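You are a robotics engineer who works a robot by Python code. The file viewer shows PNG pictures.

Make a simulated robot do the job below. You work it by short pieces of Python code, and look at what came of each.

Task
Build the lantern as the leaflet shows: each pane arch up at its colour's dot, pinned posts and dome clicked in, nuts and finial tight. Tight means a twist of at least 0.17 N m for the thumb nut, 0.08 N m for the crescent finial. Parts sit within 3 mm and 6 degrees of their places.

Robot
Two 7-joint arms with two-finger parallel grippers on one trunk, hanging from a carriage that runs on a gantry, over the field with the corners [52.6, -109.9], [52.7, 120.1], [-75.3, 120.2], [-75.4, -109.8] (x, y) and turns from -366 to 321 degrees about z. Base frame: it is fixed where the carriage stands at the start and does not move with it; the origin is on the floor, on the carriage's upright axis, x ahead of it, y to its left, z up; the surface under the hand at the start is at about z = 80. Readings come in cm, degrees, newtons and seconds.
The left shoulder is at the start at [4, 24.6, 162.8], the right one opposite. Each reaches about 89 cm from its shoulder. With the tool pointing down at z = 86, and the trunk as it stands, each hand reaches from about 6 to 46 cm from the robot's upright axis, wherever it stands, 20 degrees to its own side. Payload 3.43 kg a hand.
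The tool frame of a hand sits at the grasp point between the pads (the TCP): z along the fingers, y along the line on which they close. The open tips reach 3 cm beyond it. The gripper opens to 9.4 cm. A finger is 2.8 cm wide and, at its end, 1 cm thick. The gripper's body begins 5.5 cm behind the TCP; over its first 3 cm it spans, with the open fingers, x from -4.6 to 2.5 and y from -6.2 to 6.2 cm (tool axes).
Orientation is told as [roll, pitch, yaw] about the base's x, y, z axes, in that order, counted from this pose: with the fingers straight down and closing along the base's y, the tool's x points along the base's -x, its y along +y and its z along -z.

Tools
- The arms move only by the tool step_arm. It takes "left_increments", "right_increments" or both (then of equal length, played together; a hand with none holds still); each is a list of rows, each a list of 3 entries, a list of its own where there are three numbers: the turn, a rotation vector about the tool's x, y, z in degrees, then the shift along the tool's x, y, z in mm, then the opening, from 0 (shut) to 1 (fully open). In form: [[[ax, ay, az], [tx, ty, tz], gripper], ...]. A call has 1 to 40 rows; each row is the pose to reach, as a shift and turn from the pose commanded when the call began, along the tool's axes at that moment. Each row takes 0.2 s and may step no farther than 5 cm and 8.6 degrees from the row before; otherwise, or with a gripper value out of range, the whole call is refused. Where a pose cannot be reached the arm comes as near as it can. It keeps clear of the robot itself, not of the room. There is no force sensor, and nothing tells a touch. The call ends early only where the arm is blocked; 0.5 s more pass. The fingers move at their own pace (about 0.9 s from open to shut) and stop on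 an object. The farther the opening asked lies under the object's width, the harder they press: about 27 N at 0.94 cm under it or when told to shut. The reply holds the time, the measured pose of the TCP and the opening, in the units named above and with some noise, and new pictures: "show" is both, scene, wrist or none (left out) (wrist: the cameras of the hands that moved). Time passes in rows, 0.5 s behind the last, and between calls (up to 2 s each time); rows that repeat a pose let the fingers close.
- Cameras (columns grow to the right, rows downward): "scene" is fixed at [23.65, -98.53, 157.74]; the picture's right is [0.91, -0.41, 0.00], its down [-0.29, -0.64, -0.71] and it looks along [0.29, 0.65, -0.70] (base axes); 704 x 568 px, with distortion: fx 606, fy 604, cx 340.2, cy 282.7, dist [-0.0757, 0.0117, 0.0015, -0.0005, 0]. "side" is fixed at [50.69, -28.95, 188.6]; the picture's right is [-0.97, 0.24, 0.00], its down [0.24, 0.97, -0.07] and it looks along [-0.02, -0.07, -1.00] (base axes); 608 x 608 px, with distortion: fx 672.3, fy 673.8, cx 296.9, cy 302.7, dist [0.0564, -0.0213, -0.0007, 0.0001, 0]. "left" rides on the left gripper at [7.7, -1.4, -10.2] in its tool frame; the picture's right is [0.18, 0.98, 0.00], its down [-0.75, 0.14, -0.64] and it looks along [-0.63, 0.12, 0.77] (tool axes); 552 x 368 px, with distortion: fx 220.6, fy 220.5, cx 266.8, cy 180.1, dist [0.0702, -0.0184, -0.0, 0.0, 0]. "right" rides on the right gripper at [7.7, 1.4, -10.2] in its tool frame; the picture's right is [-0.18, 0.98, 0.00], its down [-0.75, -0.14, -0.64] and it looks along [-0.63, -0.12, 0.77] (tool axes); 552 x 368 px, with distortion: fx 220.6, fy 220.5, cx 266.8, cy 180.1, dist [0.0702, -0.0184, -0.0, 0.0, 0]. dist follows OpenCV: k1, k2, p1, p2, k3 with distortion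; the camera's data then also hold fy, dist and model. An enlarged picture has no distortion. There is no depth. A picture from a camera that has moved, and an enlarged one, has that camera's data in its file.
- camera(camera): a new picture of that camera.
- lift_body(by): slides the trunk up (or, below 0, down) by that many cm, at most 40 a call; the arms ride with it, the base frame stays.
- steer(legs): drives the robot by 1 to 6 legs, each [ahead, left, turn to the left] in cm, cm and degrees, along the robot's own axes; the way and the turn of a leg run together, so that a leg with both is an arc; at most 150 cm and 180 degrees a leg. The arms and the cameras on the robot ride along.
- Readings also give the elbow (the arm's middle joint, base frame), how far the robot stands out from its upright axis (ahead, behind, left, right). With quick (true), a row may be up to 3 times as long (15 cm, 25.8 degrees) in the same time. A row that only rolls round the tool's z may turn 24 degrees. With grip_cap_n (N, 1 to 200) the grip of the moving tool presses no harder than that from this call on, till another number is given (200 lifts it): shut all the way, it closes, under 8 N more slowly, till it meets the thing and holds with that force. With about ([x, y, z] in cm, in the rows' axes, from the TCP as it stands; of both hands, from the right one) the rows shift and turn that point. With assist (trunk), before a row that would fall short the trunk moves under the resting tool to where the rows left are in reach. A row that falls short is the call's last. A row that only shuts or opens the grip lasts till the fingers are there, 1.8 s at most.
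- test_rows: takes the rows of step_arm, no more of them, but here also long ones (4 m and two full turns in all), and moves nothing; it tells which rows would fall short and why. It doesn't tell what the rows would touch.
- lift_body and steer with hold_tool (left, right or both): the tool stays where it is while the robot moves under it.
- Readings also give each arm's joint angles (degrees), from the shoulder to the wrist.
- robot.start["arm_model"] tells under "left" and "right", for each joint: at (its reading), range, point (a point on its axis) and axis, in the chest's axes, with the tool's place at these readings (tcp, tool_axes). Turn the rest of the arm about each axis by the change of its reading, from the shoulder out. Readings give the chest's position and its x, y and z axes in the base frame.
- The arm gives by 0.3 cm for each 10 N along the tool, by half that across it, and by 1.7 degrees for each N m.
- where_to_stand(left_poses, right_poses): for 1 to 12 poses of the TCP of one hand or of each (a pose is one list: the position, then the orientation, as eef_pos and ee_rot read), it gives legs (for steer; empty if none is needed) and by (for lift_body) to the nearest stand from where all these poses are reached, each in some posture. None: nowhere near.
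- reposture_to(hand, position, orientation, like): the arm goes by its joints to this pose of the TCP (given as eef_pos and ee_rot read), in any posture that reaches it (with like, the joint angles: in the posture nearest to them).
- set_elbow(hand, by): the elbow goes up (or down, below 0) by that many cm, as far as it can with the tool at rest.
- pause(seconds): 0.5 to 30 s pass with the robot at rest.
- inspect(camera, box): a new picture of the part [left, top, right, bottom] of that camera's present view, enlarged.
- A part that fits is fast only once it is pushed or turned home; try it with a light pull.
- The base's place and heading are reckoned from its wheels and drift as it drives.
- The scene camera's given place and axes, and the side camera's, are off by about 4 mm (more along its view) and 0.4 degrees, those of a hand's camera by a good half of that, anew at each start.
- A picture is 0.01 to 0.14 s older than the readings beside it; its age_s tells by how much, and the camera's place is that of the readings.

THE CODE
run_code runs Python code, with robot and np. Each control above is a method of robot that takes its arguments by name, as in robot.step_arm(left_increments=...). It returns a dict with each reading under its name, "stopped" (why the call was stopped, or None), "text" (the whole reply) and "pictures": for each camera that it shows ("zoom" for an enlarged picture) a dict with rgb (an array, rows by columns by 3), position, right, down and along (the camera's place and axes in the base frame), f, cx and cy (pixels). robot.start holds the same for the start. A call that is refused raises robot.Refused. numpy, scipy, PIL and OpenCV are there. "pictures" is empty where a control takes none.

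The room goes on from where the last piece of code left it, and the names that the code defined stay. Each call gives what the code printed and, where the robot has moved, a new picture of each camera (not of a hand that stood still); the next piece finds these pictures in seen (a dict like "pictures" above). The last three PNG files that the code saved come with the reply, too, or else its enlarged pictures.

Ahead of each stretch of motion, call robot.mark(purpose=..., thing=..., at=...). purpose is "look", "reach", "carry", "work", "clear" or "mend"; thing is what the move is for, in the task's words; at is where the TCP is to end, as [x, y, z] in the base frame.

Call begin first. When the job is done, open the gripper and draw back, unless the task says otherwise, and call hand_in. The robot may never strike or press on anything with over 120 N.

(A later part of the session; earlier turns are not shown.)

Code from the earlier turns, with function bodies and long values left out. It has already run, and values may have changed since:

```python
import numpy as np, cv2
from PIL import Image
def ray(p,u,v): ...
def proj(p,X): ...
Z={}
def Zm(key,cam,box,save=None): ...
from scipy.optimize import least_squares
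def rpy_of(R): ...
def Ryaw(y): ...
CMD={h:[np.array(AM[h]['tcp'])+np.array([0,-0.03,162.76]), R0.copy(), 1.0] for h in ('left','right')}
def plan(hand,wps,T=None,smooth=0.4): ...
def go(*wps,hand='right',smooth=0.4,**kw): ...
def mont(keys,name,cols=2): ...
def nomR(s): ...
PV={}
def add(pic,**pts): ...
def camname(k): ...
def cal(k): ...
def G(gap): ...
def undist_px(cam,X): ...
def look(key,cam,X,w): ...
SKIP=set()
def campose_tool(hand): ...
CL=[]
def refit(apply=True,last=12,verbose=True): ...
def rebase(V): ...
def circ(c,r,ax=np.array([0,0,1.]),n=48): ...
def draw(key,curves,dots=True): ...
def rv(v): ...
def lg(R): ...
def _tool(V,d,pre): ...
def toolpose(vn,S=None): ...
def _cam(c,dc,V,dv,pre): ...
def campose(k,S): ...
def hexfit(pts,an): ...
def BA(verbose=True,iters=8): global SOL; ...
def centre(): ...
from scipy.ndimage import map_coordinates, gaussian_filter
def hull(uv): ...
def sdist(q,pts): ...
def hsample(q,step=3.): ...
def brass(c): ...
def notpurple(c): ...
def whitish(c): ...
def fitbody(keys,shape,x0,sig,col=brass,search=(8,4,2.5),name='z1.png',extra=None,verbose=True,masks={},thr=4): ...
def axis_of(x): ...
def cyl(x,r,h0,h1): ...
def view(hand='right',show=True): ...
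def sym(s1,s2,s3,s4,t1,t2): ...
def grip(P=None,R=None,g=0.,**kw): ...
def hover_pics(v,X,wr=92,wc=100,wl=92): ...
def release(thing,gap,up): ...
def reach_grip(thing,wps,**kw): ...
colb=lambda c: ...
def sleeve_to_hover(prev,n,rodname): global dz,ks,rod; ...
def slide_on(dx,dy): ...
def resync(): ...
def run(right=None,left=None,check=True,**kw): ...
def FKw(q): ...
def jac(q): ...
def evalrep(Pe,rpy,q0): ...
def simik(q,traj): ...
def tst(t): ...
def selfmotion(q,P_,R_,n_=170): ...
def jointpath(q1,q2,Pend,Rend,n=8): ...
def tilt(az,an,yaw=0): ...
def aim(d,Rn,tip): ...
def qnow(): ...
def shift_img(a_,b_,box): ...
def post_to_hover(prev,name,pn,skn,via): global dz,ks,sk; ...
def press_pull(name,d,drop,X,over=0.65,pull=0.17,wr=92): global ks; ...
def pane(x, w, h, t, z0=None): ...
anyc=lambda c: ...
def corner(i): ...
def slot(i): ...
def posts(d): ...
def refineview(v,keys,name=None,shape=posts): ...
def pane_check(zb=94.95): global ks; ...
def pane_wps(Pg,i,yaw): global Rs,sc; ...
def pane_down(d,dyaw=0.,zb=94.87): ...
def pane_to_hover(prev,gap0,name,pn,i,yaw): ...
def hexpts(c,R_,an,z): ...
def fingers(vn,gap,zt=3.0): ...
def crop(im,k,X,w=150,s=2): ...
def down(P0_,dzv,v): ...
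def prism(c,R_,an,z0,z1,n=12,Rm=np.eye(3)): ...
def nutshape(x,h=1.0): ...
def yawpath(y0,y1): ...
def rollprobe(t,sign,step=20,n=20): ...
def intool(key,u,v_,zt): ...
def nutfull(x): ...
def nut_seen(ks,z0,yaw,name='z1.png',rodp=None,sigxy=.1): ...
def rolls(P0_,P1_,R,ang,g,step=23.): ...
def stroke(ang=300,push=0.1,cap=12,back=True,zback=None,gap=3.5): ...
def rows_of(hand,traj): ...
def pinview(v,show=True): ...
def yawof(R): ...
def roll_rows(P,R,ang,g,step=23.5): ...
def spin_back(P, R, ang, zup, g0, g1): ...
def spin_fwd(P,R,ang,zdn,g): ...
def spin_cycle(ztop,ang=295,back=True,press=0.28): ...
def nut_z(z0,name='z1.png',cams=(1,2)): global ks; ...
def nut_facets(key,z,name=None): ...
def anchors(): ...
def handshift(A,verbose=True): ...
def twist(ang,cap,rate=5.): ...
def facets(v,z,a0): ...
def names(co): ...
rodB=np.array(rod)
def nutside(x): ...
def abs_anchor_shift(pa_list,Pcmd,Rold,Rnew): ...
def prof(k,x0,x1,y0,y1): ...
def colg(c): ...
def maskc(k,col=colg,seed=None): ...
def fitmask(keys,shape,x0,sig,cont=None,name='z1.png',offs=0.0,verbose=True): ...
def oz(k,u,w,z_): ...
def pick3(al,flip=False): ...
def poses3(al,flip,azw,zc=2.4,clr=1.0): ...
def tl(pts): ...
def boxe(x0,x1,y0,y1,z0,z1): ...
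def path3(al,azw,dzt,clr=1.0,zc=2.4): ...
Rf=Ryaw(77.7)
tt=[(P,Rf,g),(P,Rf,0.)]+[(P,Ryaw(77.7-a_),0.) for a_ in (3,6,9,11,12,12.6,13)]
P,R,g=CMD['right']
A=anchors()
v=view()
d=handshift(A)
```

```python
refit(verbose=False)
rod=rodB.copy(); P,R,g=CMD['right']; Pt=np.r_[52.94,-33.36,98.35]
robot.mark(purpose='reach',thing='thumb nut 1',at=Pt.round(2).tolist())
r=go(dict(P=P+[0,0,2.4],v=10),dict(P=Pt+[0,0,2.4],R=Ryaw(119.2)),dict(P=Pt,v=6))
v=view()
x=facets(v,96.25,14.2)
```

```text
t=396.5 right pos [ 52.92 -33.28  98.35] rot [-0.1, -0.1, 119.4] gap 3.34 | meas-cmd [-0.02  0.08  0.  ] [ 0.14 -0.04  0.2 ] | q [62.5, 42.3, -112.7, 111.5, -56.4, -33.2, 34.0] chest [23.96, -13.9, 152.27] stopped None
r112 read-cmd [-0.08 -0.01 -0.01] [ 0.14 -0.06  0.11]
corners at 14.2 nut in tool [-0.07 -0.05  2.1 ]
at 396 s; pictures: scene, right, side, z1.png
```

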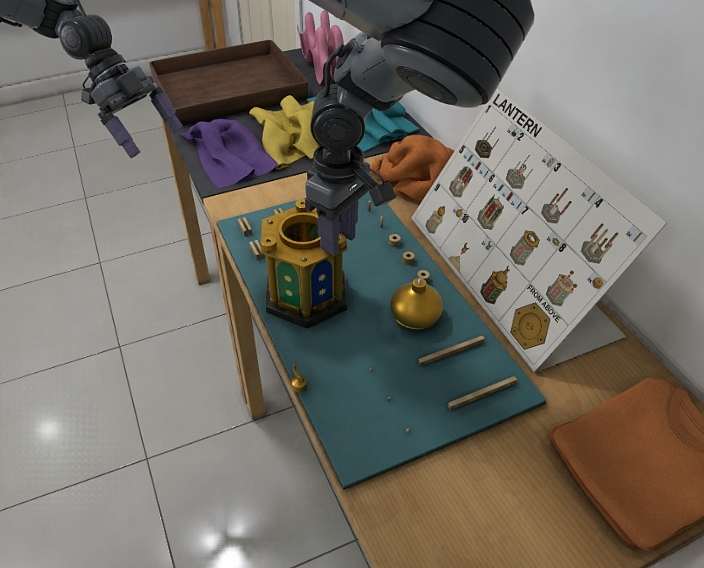

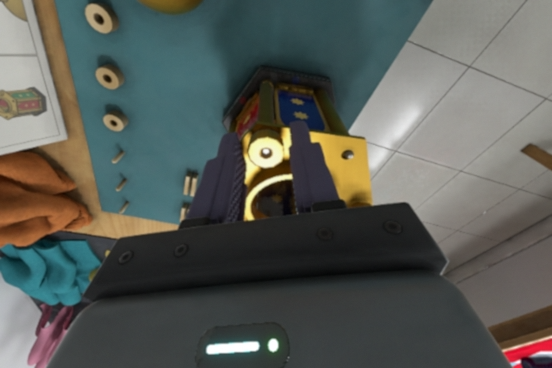

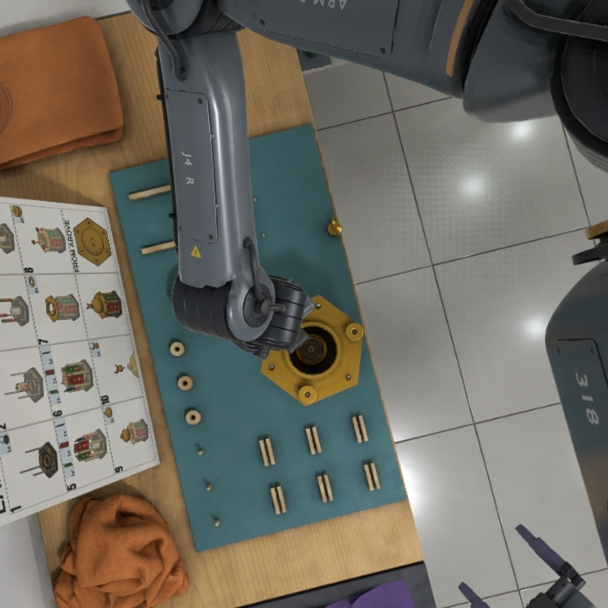

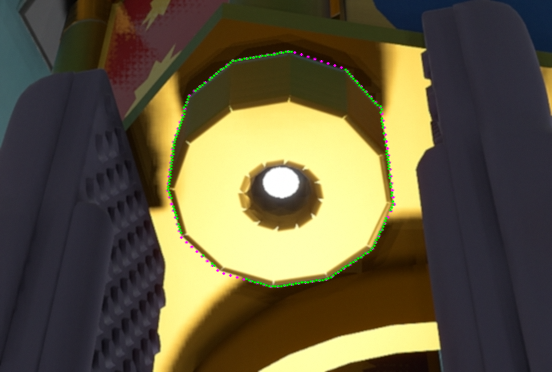

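```python
P,R,g=CMD['right']; P=P+R@np.array([-0.06,-0.05,0])
robot.mark(purpose='work',thing='thumb nut 1',at=P.round(2).tolist())
tt=[(P,R,g),(P,R,0.)]+[(P,Ryaw(119.2-a_),0.) for a_ in (2.5,5,6.7,7.6,8)]
r=run(right=tt,grip_cap_n=200)
v=view(); SKIP.add(CL[-1][0])
x=facets(v,96.25,14.2); x=facets(v,96.25,7)
A=anchors(); print(len(A))
```

```text
t=398.5 right pos [ 52.97 -33.21  98.42] rot [0.1, -0.1, 111.4] gap 2.24 | meas-cmd [0.02 0.07 0.07] [0.06 0.13 0.2 ] | q [61.3, 42.2, -111.1, 111.2, -57.6, -33.5, 41.8] chest [23.95, -13.92, 152.27] stopped None
r113 read-cmd [-0.    0.02  0.06] [-0.01  0.16  0.22]
corners at 12.3 nut in tool [0.02 0.04 2.13]
corners at 8.2 nut in tool [0.03 0.03 2.13]
6
at 398 s; pictures: scene, right, side, z1.png
```

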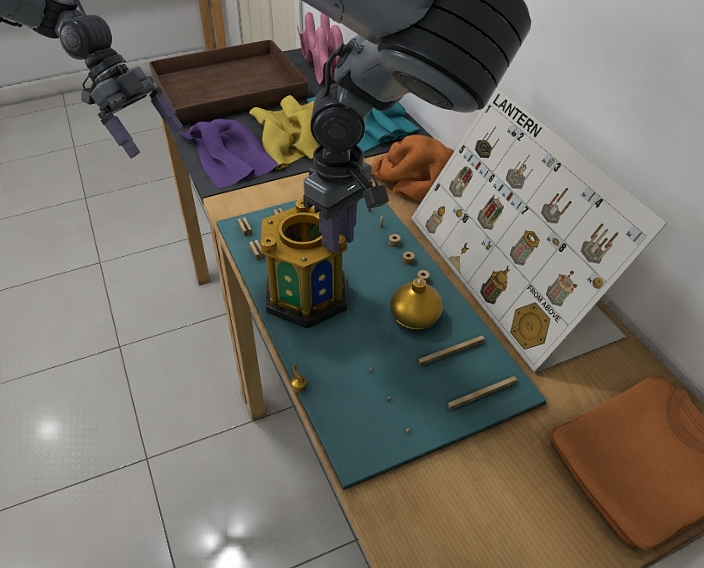

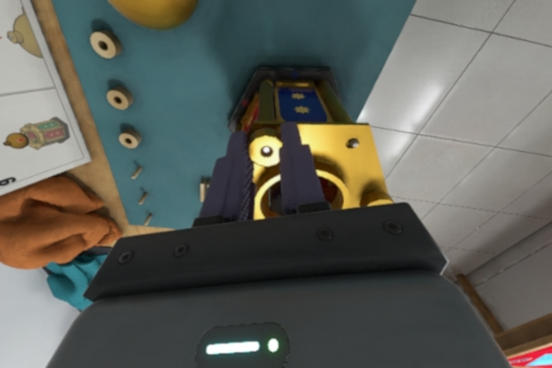

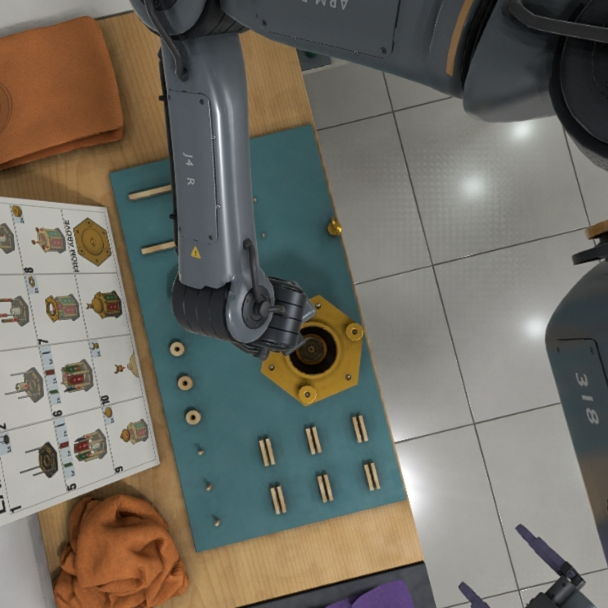

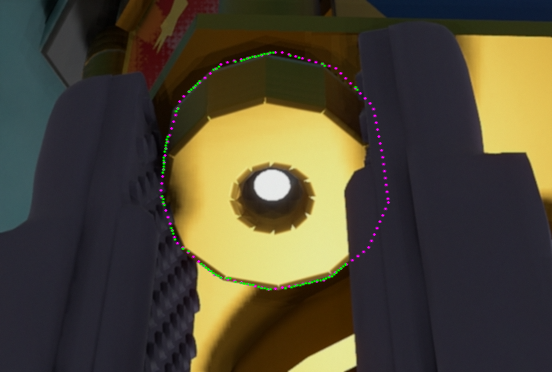

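```python
P,R,g=CMD['right']
r=run(right=[(P,Ryaw(111.2-a_),0.) for a_ in (2.5,5,7,8.4,9)])
v=view(); SKIP.add(CL[-1][0])
x=facets(v,96.25,14.2)
A=anchors(); print(len(A))
```

```text
t=399.6 right pos [ 52.96 -33.21  98.42] rot [0.0, 0.1, 103.0] gap 2.24 | meas-cmd [0.01 0.07 0.07] [-0.1  -0.02  0.8 ] | q [60.8, 42.3, -110.7, 111.1, -57.7, -34.0, 50.1] chest [23.96, -13.9, 152.37] stopped None
r114 read-cmd [-0.04  0.02  0.07] [-0.12 -0.    0.73]
corners at 12.7 nut in tool [0.03 0.02 2.13]
5
at 400 s; pictures: scene, right, side, z1.png
```

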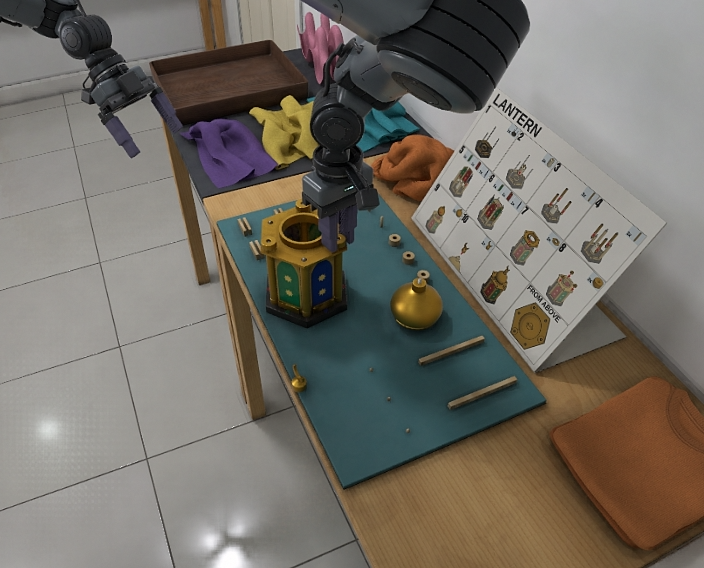

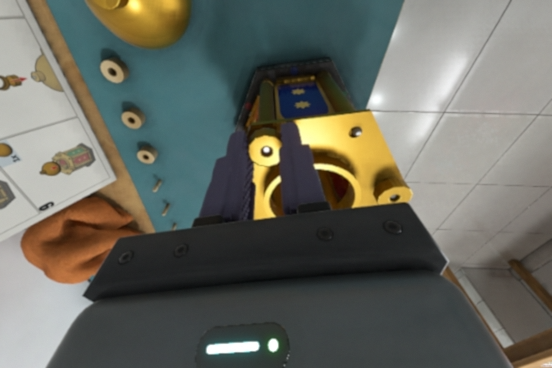

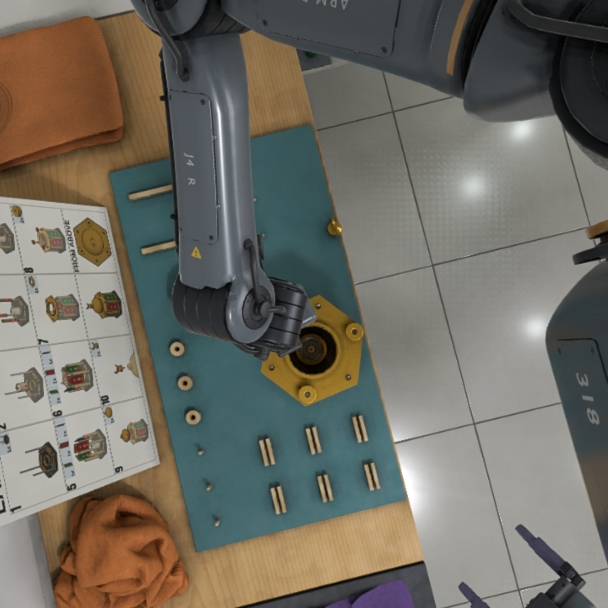

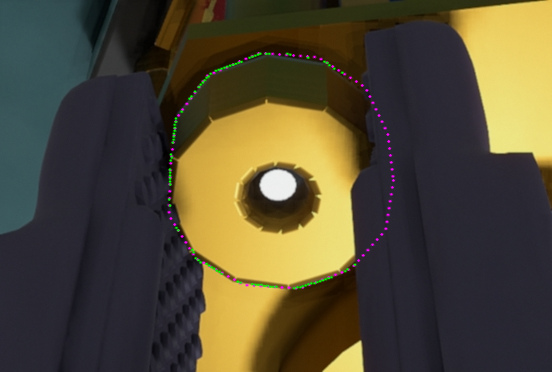

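```python
tiles=[]
for k in ['r112_a','r113_a','r114_a']:
    p=cal(k); im=Z[k]['rgb']; c0=np.r_[rodB[:2],96.25]
    # rectify the top face
    n_=360; gx,gy=np.meshgrid(np.linspace(-1.6,1.6,n_),np.linspace(1.6,-1.6,n_)); pts=np.c_[gx.ravel()+c0[0],gy.ravel()+c0[1],np.full(n_*n_,96.25)]
    uv=proj(p,pts).reshape(n_,n_,2).astype(np.float32); t_=cv2.remap(im,uv[...,0],uv[...,1],cv2.INTER_CUBIC)
    t_=cv2.resize(t_,None,fx=1.6,fy=1.6,interpolation=cv2.INTER_CUBIC); tiles.append(t_)
    g=cv2.cvtColor(t_,cv2.COLOR_RGB2GRAY).astype(float); S=t_.shape[0]; sc_=S/3.2
    m=(g>200)&(t_[...,2]>200); yy,xx=np.nonzero(m); 
    # outline of the bright face in polar form
    from scipy.ndimage import map_coordinates as mc
    best=None
    def f(y):
        th=np.radians(np.arange(0,360,2.)); rr=np.arange(0.95,1.4,0.005)
        G_=mc(gaussian_filter(g,1.5),[S/2-(y[1]+rr[None]*np.sin(th)[:,None])*sc_,S/2+(y[0]+rr[None]*np.cos(th)[:,None])*sc_],order=1)
        d_=-np.gradient(G_,axis=1); return th,rr[d_.argmax(1)],d_.max(1)
    th,re,st=f([0,0]); ok=st>1.5
    pe=np.c_[re*np.cos(th),re*np.sin(th)][ok]
    def res(y):
        q_=pe-y[:2]; a_=np.degrees(np.arctan2(q_[:,1],q_[:,0])); d_=(a_-y[2])%30-15
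        return (np.hypot(*q_.T)*np.cos(np.radians(d_))-y[3])/0.008
    ss=[least_squares(res,[0,0,a0,1.17],loss='cauchy') for a0 in (0,7,15,22)]; s=min(ss,key=lambda s:s.cost)
    print(k,'corners',round(s.x[2]%30,1),s.x.round(3),int((np.abs(s.fun)<1.5).sum()),'yaw',rpy_of(toolpose(PV[k])[1])[2].round(1))
    for a_ in s.x[2]+30*np.arange(12): cv2.circle(t_,(int(S/2+(s.x[0]+s.x[3]/0.966*np.cos(np.radians(a_)))*sc_),int(S/2-(s.x[1]+s.x[3]/0.966*np.sin(np.radians(a_)))*sc_)),3,(255,0,255),-1)
Image.fromarray(np.hstack(tiles)).save('z1.png')
```

```text
r112_a corners 14.3 [-0.001  0.092 14.265  1.133] 167 yaw 119.3
r113_a corners 14.2 [ 0.035  0.071 14.169  1.135] 130 yaw 111.4
r114_a corners 7.8 [0.02  0.066 7.755 1.136] 127 yaw 102.9
at 400 s; pictures: z1.png
```

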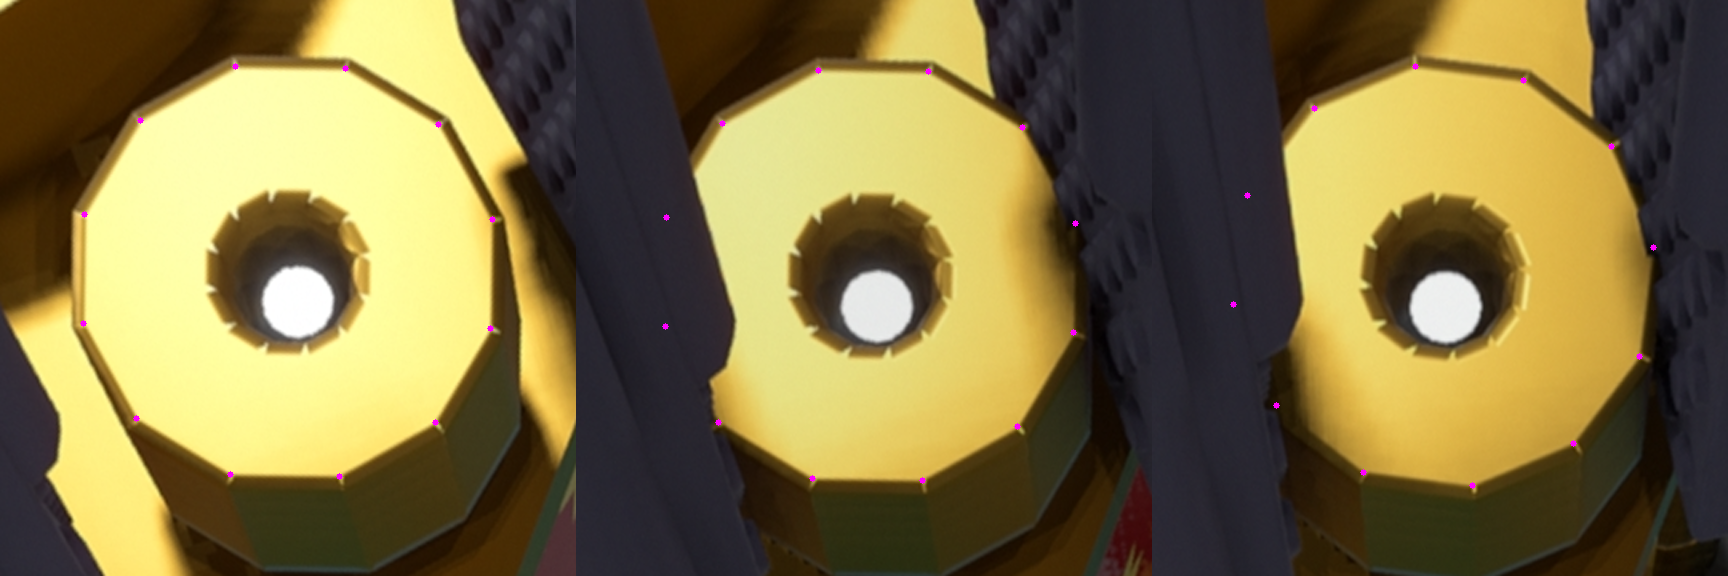

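```python
r=release('thumb nut 1',3.1,0)
v=view()
d=handshift(A); print('torque est',d[5]/1.7)
x=facets(v,96.25,7.8)
look('c115_top','scene',[49.05,-28.5,95.5],90); look('l115_top','left',[49.05,-28.5,95.5],80); look(v+'_do','right',[64.14,-40.6,85],130)
DN=np.array(SOL['p']['domeneck'])
cur=[circ(DN,1.15),circ(DN-[0,0,1.4],1.15),circ(np.r_[DN[:2],82.0],3.9),circ(np.r_[DN[:2],80.85],3.35)]
cc=[circ([49.07,-28.5,95.95],3.9),circ([49.07,-28.5,95.95],3.4)]
ims=[draw('c111_do',cur),draw('s94_do',cur),draw('s94_top',cc),draw('c115_top',cc)]
Image.fromarray(np.vstack([np.hstack([np.pad(i,((0,608-i.shape[0]),(0,704-i.shape[1]),(0,0))) for i in ims[j:j+2]]) for j in (0,2)])).save('z2.png')
```

```text
t=400.4 right pos [ 52.97 -33.2   98.42] rot [0.0, 0.2, 102.3] gap 3.13 | meas-cmd [0.02 0.08 0.07] [-0.2  -0.04  0.1 ] | q [60.7, 42.3, -110.5, 111.1, -57.8, -34.0, 50.8] chest [23.96, -13.9, 152.36] stopped None
r115 read-cmd [-0.06  0.04  0.07] [-0.19 -0.07  0.06]
5 anchors; shift [0.011 0.005 0.002] turn [-0.022  0.013 -0.937] sd yaw 0.033 rms 0.26
torque est -0.5512255541259231
corners at 7.5 nut in tool [0.03 0.01 2.13]
at 400 s; pictures: scene, right, side, z1.png, z2.png
```

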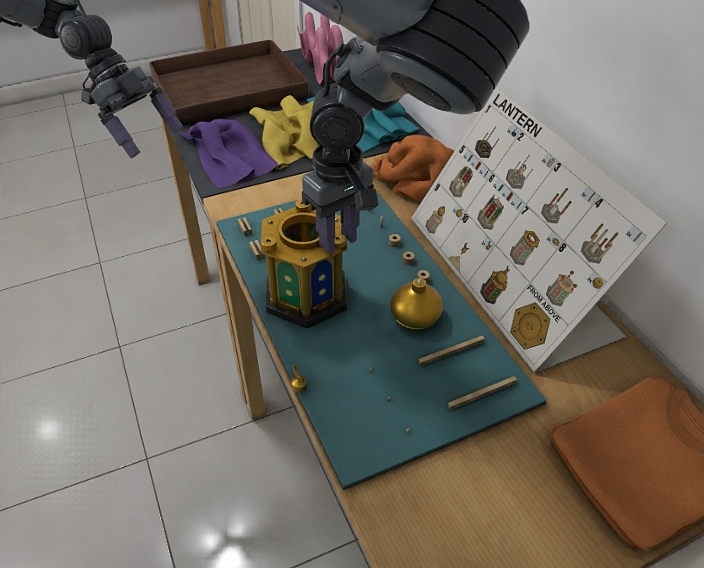

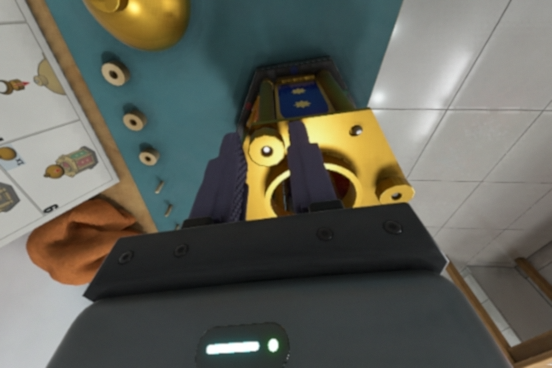

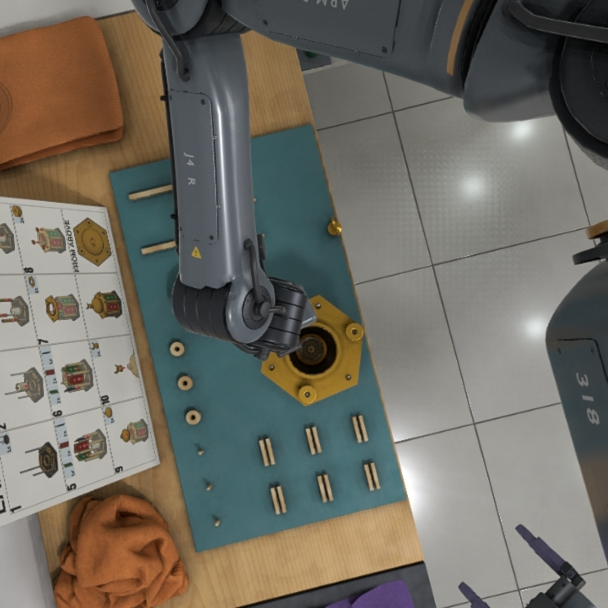

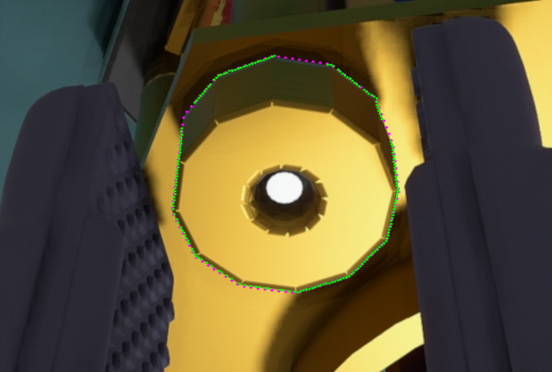

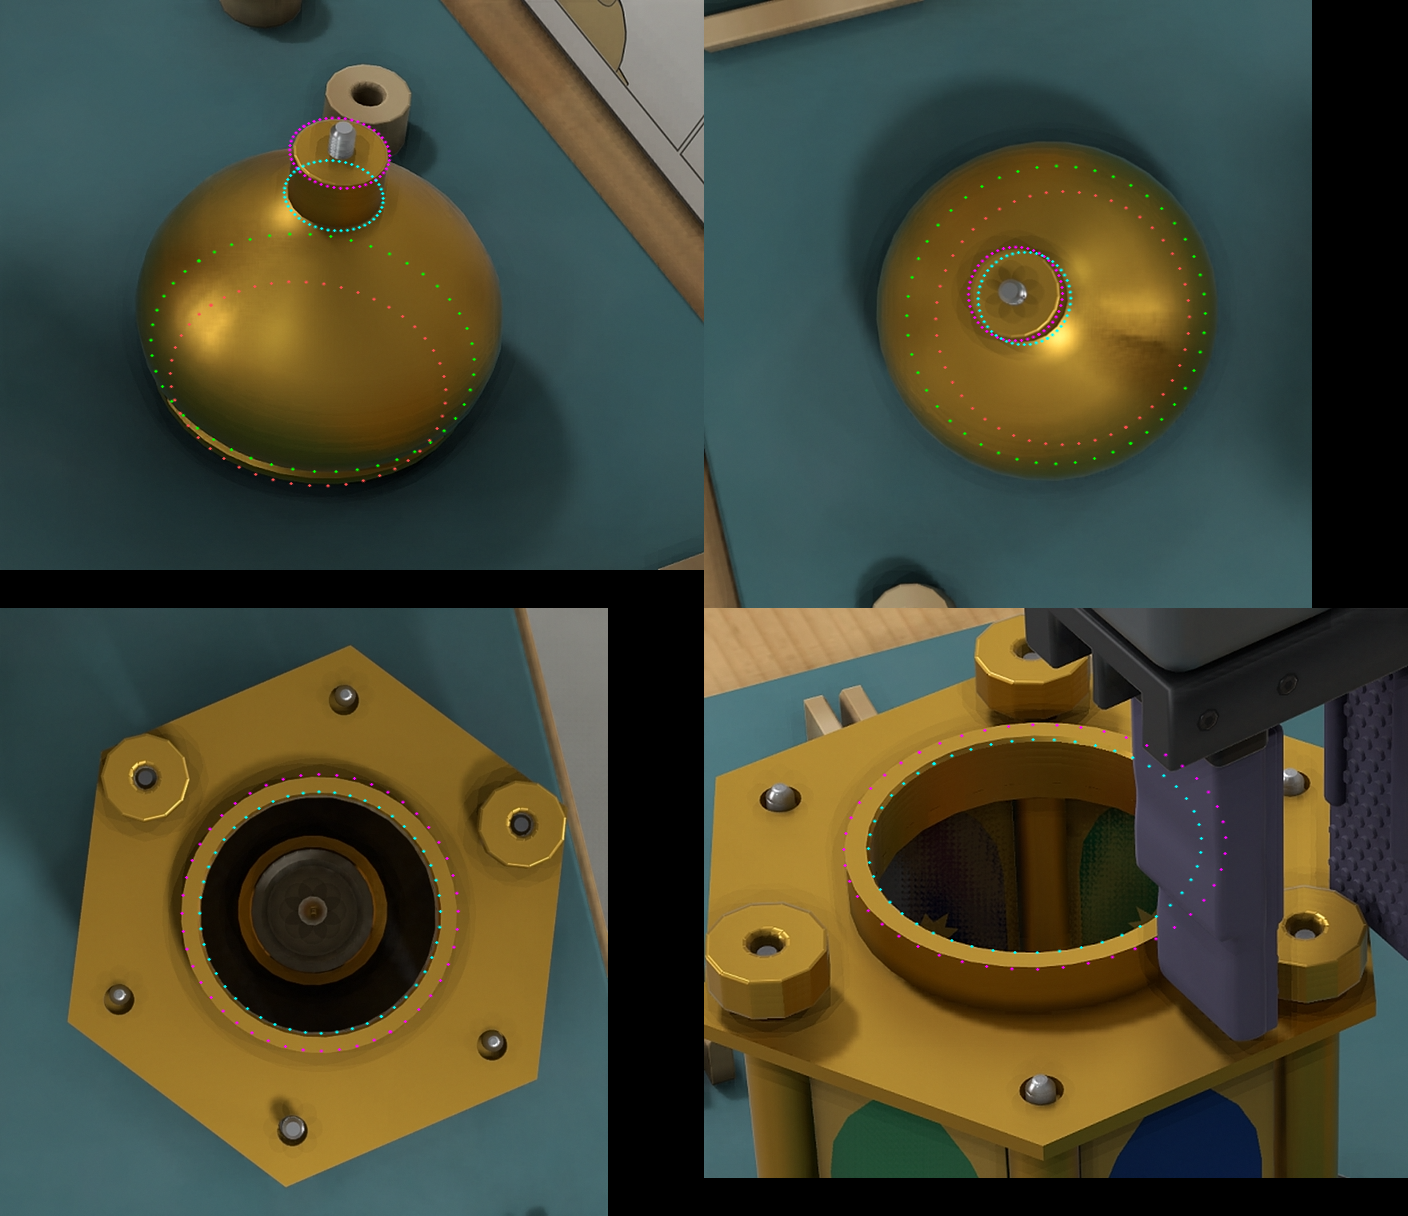

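```python
refit(verbose=False)
P,R,g=CMD['right']; Pd=np.r_[DN[:2],90.58]; Rd=Ryaw(110)
w=[dict(P=P+[0,0,2.4],v=10),dict(P=[58.5,-37.2,100.2],g=G(3.8),R=Rd),dict(P=Pd+[0,0,4]),dict(P=Pd,v=7)]
tt=plan('right',w)
print(np.array([p_ for p_,_,_ in tt]).round(1))
robot.mark(purpose='reach',thing='dome',at=Pd.round(2).tolist())
r=run(right=tt)
v=view()
look(v+'_a','right',DN,92); look('c116_a','scene',DN-[0,0,1],70)
cur=[circ(DN,1.1),circ(DN-[0,0,1.27],1.1),circ(DN+[0,0,0.8],0.2)]
Image.fromarray(np.hstack([np.pad(draw(k,cur),((0,570-Z[k]['rgb'].shape[0]),(0,0),(0,0))) for k in (v+'_a','c116_a')])).save('z1.png')
Pv,Rv=toolpose(v); print(Rv.T@(DN-Pv))
```

```text
[[ 53.  -33.3  98.9]
 [ 53.5 -33.7  99.9]
 [ 55.5 -35.1 100.4]
 [ 58.6 -37.2  99.4]
 [ 61.5 -39.   97.2]
 [ 63.4 -40.2  94.9]
 [ 64.1 -40.6  93.2]
 [ 64.1 -40.6  91.9]
 [ 64.1 -40.6  90.9]
 [ 64.1 -40.6  90.6]]
t=402.7 right pos [ 64.16 -40.54  90.61] rot [-0.1, 0.2, 109.9] gap 3.84 | meas-cmd [0.02 0.07 0.03] [-0.15 -0.16 -0.1 ] | q [59.4, 38.7, -111.6, 80.6, -45.6, -17.1, 20.1] chest [23.96, -13.9, 152.34] stopped None
r116 read-cmd [-0.02  0.06  0.  ] [-0.17 -0.06 -0.16]
[ 0.026 -0.     1.862]
at 403 s; pictures: scene, right, side, z1.png
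```

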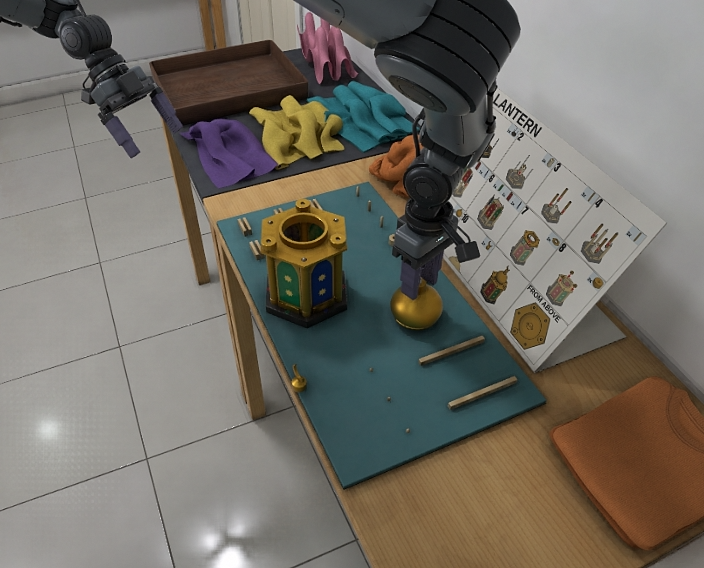

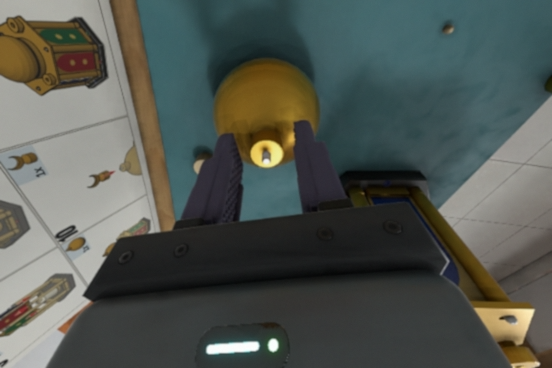

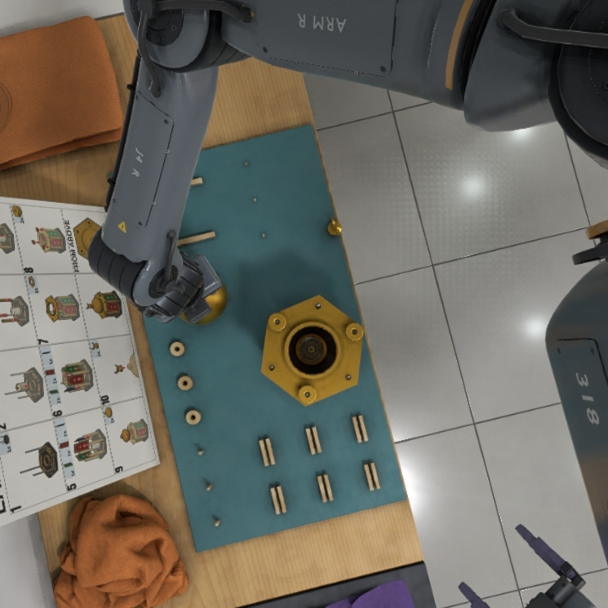

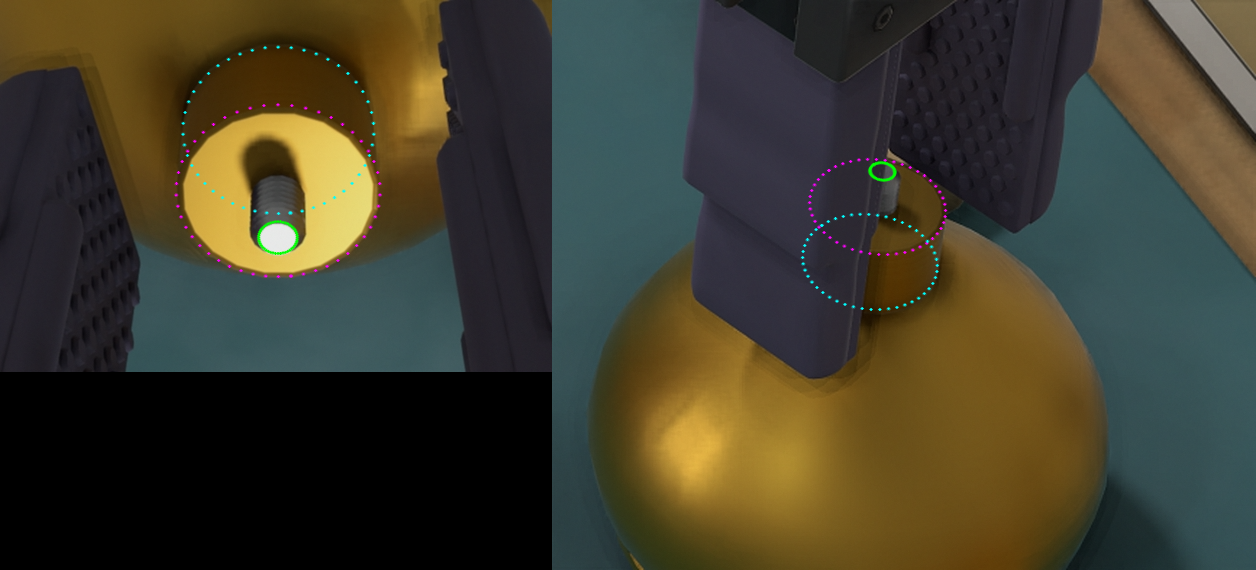

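```python
look('r116_full','right',DN-[0,0,4],150)
r=grip(grip_cap_n=200)
CC=np.array([49.07,-28.5,95.95]); dtool=np.array([0.026,0,1.86])
Ph=np.r_[CC[:2]-(Rd@dtool)[:2],106.25]
w=[dict(P=Pd+[0,0,3],v=8),dict(P=[61.8,-38.7,106.5],v=18),dict(P=[56,-34,108],v=18),dict(P=Ph+[0,0,1.4],v=15),dict(P=Ph,v=4)]
tt=plan('right',w)
print(np.array([p_ for p_,_,_ in tt]).round(1))
robot.mark(purpose='carry',thing='dome',at=Ph.round(2).tolist())
r=run(right=tt)
v=view()
Pv,Rv=toolpose(v); Dn=Pv+Rv@dtool
look(v+'_a','right',Dn,92); look(v+'_b','right',Dn-[0,0,5],200); look('l117_a','left',CC+[0,0,1.2],80); look('c117_a','scene',CC+[0,0,3],120); look('s117_a','side',CC+[0,0,3],125)
cur=[circ(Dn,1.1),circ(Dn-[0,0,7.87],3.3),circ(CC,3.9),circ(CC,3.35),circ(Dn+[0,0,0.8],0.2)]
ims=[draw(k,cur) for k in (v+'_a','l117_a',v+'_b','c117_a')]
Image.fromarray(np.hstack([np.vstack(ims[:3]),np.vstack([np.pad(ims[3],((0,372*3-570),(0,0),(0,0)))])])).save('z1.png')
```

```text
t=403.7 right pos [ 64.16 -40.52  90.62] rot [-0.1, 0.2, 109.9] gap 2.07 | meas-cmd [0.02 0.09 0.04] [-0.15 -0.16 -0.1 ] | q [59.4, 38.7, -111.6, 80.6, -45.6, -17.1, 20.1] chest [23.96, -13.9, 152.34] stopped None
[[ 64.1 -40.6  91. ]
 [ 64.1 -40.6  92.1]
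 [ 64.  -40.5  94.2]
 [ 63.5 -40.1  97. ]
 [ 62.9 -39.6 100.4]
 [ 62.3 -39.1 103.7]
 [ 61.  -38.  106.1]
 [ 58.8 -36.2 107.3]
 [ 56.2 -34.2 107.8]
 [ 53.9 -32.3 107.9]
 [ 51.7 -30.5 107.8]
 [ 49.9 -29.1 107.5]
 [ 49.1 -28.5 107. ]
 [ 49.1 -28.5 106.5]
 [ 49.1 -28.5 106.2]]
t=407.0 right pos [ 49.04 -28.41 106.23] rot [-0.1, 0.2, 109.9] gap 2.07 | meas-cmd [-0.02  0.07 -0.02] [-0.15 -0.16 -0.1 ] | q [70.5, 34.2, -113.0, 126.2, -71.1, -32.9, 70.1] chest [23.96, -13.9, 152.32] stopped None
r117 read-cmd [-0.05  0.02 -0.07] [-0.2  -0.14 -0.15]
at 407 s; pictures: scene, right, side, z1.png
```

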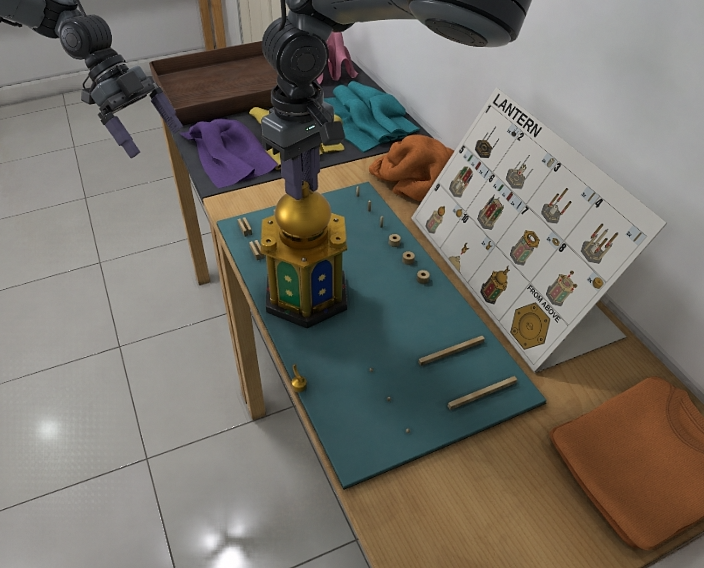

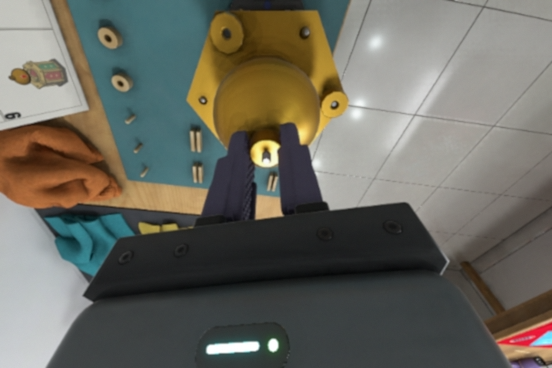

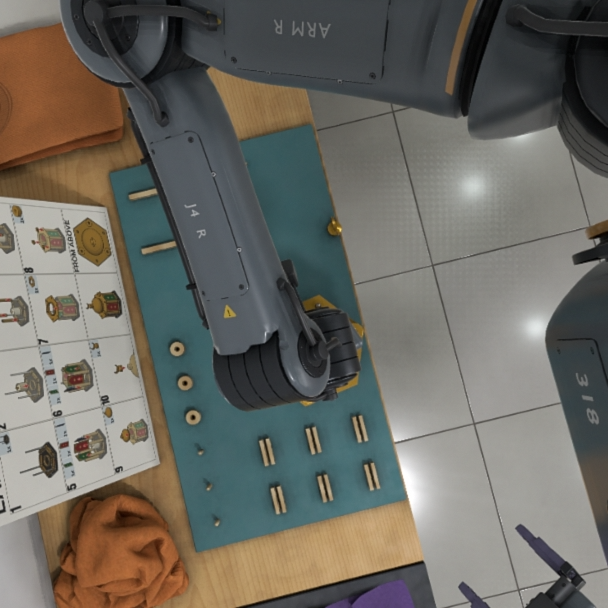

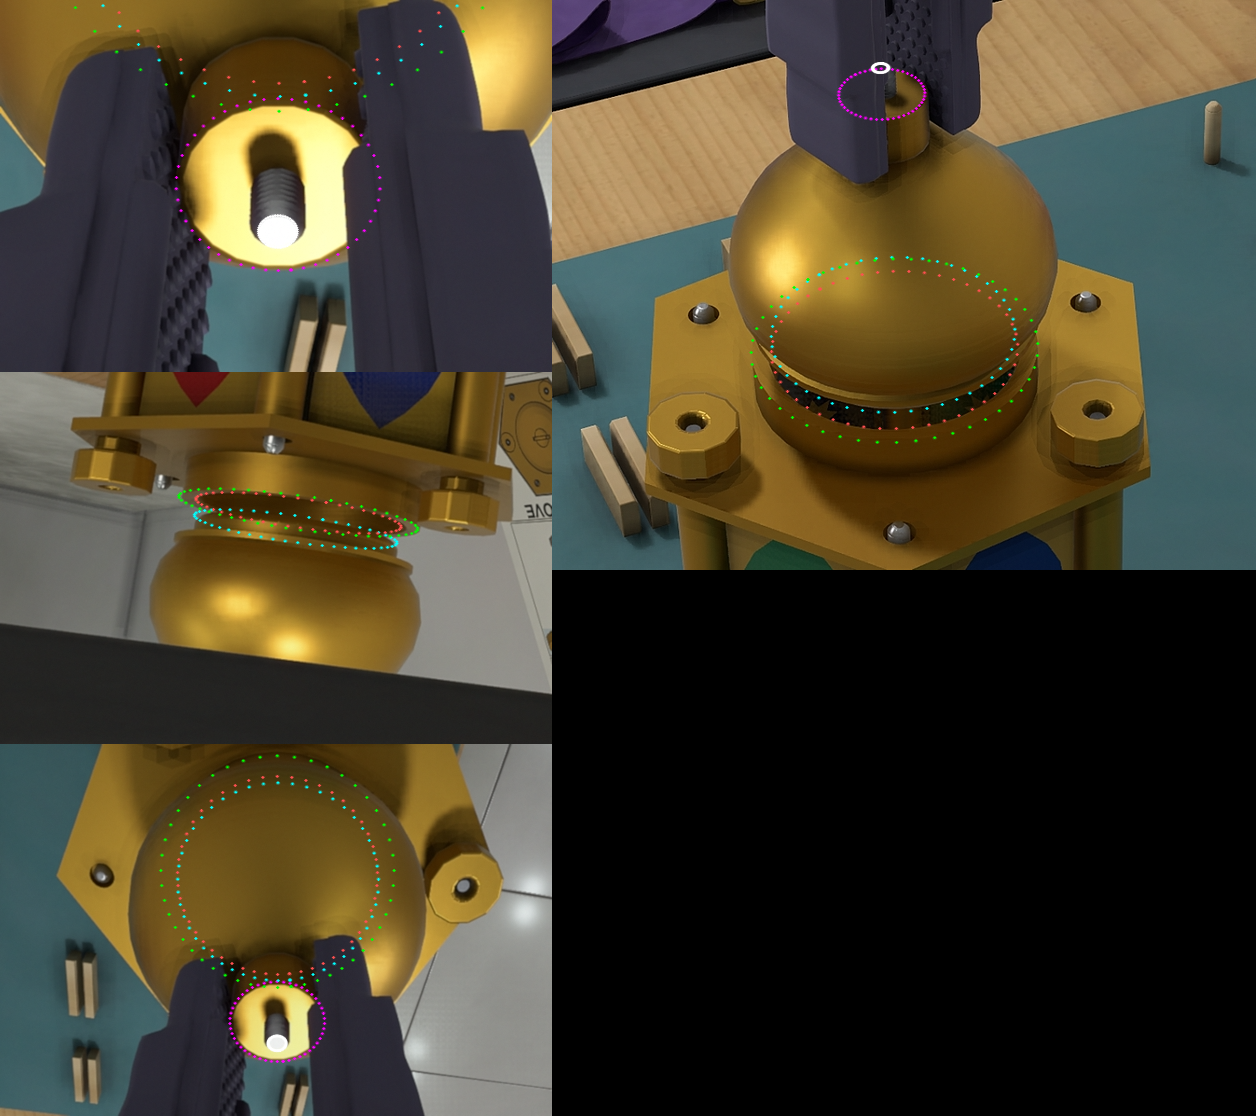

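```python
look('l117_b','left',CC+[0,0,0.8],56); look('c117_b','scene',CC+[0,0,0.8],62)
a_=cv2.resize(Z['l117_b']['rgb'],None,fx=2,fy=2,interpolation=cv2.INTER_CUBIC); Image.fromarray(a_).save('z1.png')
b_=cv2.resize(Z['c117_b']['rgb'],None,fx=1.6,fy=1.6,interpolation=cv2.INTER_CUBIC); Image.fromarray(b_).save('z2.png')
print(shift_img('r116_full','r116_full',[100,50,450,300]))
print(Z['l117_b']['f'],Z['c117_b']['f'])
```

```text
[0. 0.]
2186.6 6851.2
at 407 s; pictures: z1.png, z2.png
```

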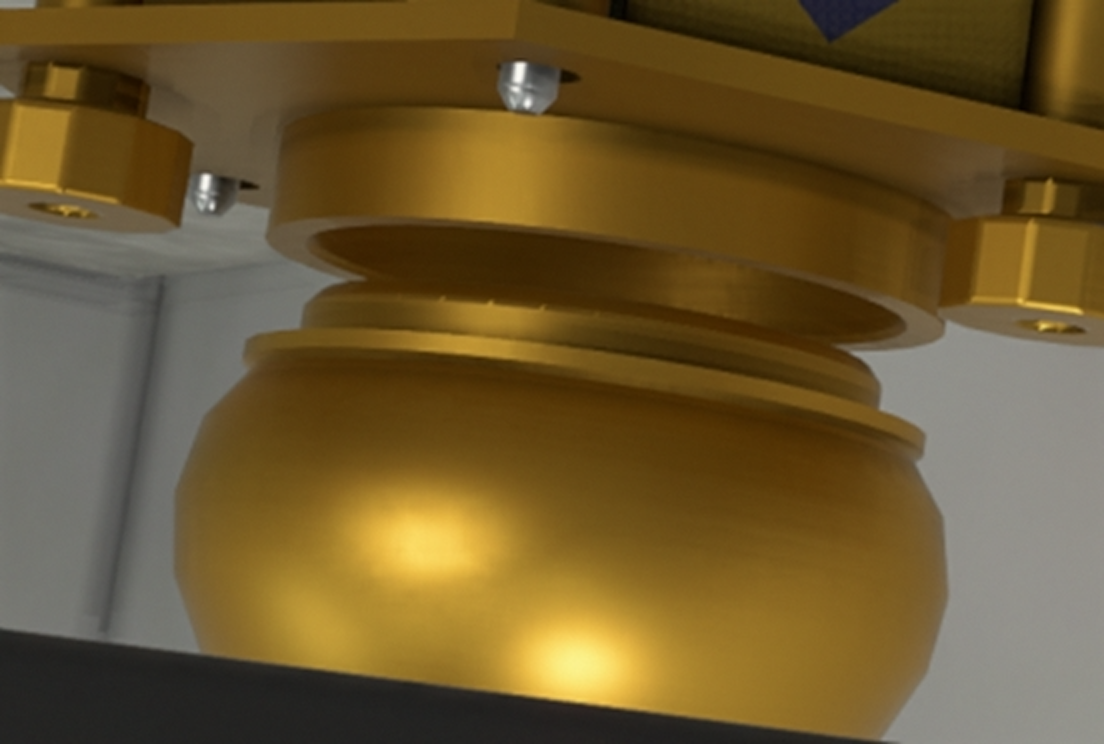

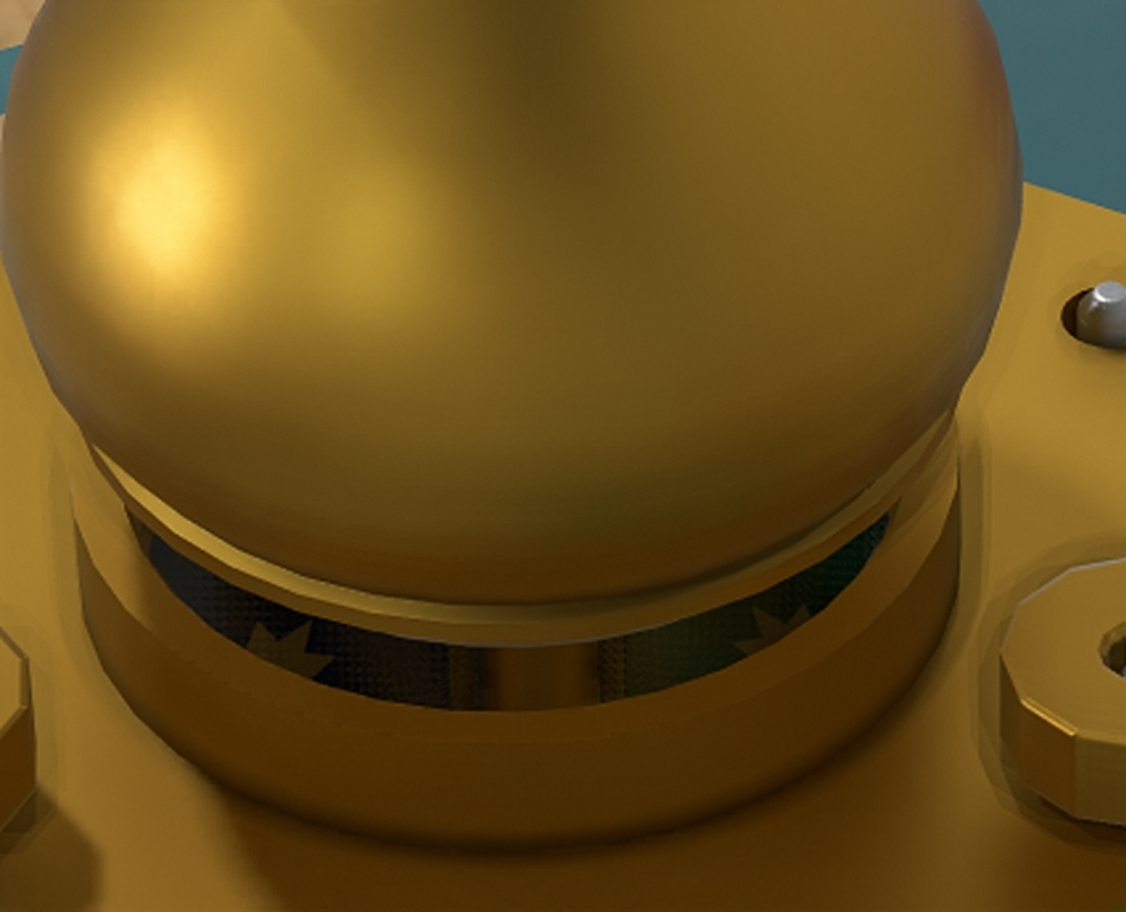

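```python
def bearing(k,u,w,side,hw=4,rows=3):
    im=gaussian_filter(Z[k]['rgb'].astype(float),(0.7,0.7,0)); p=cal(k); out=[]
    for w_ in np.arange(w-rows,w+rows+0.1,1.):
        t=np.arange(u-hw,u+hw,0.1); c=np.stack([map_coordinates(im[...,i],[np.full_like(t,w_),t],order=3) for i in range(3)],-1)
        g=np.linalg.norm(np.gradient(c,axis=0),axis=1); o,d=ray(p,t[g.argmax()],w_); out.append(np.arctan2(d[1],d[0]))
    return np.median(out),o
def centre_line(k,L,Rr,ref=CC):
    (a,o),(b,_)=bearing(k,*L,-1),bearing(k,*Rr,1); m=(a+b)/2; dist=np.linalg.norm(ref[:2]-o[:2]); n=np.array([-np.sin(m),np.cos(m)])
    return n,n@(o[:2]-ref[:2]),abs(np.sin((a-b)/2))*dist
look('c117_c','scene',CC+[0,0,2],72)
E={'collarL':centre_line('l117_b',(134,116),(472,162)),'flangeL':centre_line('l117_b',(123,176),(462,221)),'spigotL':centre_line('l117_b',(152,157),(440,197)),'bulgeL':centre_line('l117_b',(87,265),(473,280)),
   'collarC':centre_line('c117_b',(45,315),(600,305)),'bulgeC':centre_line('c117_a',(176,252),(505,250))}
for k,e in E.items(): print(k,e[0].round(3),round(e[1],3),'R',round(e[2],3))
M=np.array([E['collarL'][0],E['collarC'][0]])
print('dome - collar',np.linalg.solve(M,[E['flangeL'][1]-E['collarL'][1],E['bulgeC'][1]-E['collarC'][1]]),np.linalg.solve(M,[E['bulgeL'][1]-E['collarL'][1],E['bulgeC'][1]-E['collarC'][1]]))
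print('collar - CC',np.linalg.solve(M,[E['collarL'][1],E['collarC'][1]]))
# dome in the hand: outline before and after lifting
look('r117_full','right',Dn-[0,0,4],150)
mont(['r116_full','r117_full'],'z1.png'); print(Z['r116_full']['cx'],Z['r116_full']['cy'],Z['r117_full']['cx'],Z['r117_full']['cy'])
```

```text
collarL [0.867 0.499] 0.086 R 3.884
flangeL [0.867 0.498] 0.036 R 3.871
spigotL [0.867 0.498] 0.037 R 3.297
bulgeL [0.867 0.498] 0.026 R 4.3
collarC [-0.941  0.338] -0.006 R 3.867
bulgeC [-0.941  0.34 ] -0.102 R 4.335
dome - collar [ 0.041 -0.171] [ 0.036 -0.183]
collar - CC [0.042 0.099]
z1.png tile 552 372
278.8 391.2 278.8 387.6
at 407 s; pictures: z1.png
```

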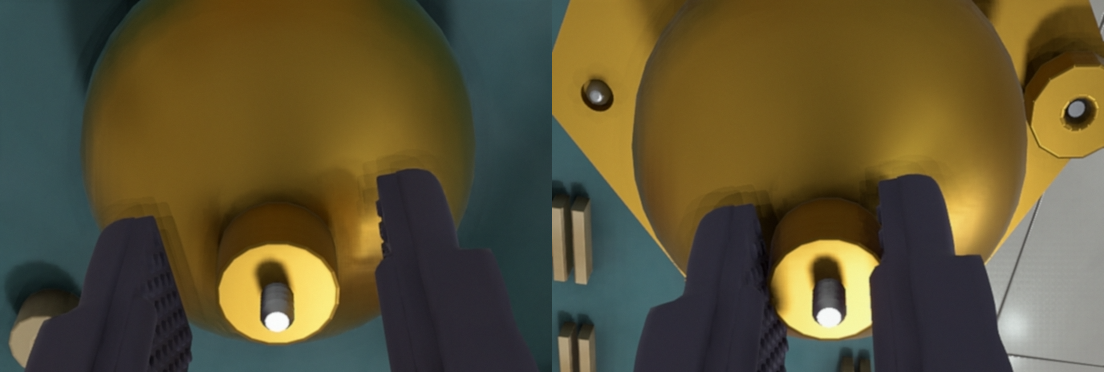

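```python
for nm,rr,a0 in (('A',np.array([42.90,-29.55,96.25]),25),('B',np.r_[rodB[:2],96.25],7.6)):
    look(v+'_n'+nm,'right',rr,70)
    p=cal(v+'_n'+nm); im=Z[v+'_n'+nm]['rgb'].astype(int); c=proj(p,rr-[0,0,0.3])[0]
    yy,xx=np.mgrid[:im.shape[0],:im.shape[1]]
    m=(np.hypot(xx-c[0],yy-c[1])<35)&(im[...,2]>0.8*im[...,0])&(im.sum(-1)>150)
    o,d=ray(p,xx[m].mean(),yy[m].mean()); X=o+d*(95.95-o[2])/d[2]; print(nm,m.sum(),'seen - known',(X[:2]-rr[:2]).round(3))
mont([v+'_nA',v+'_nB'],'z1.png')
print('dome bottom (hand view) - CC',(Pv+Rv@(dtool+[0,0,7.87]))[:2]-CC[:2])
```

```text
A 982 seen - known [-0.026  0.065]
B 1725 seen - known [-0.016  0.036]
z1.png tile 552 372
dome bottom (hand view) - CC [-0.002 -0.022]
at 407 s; pictures: z1.png
```

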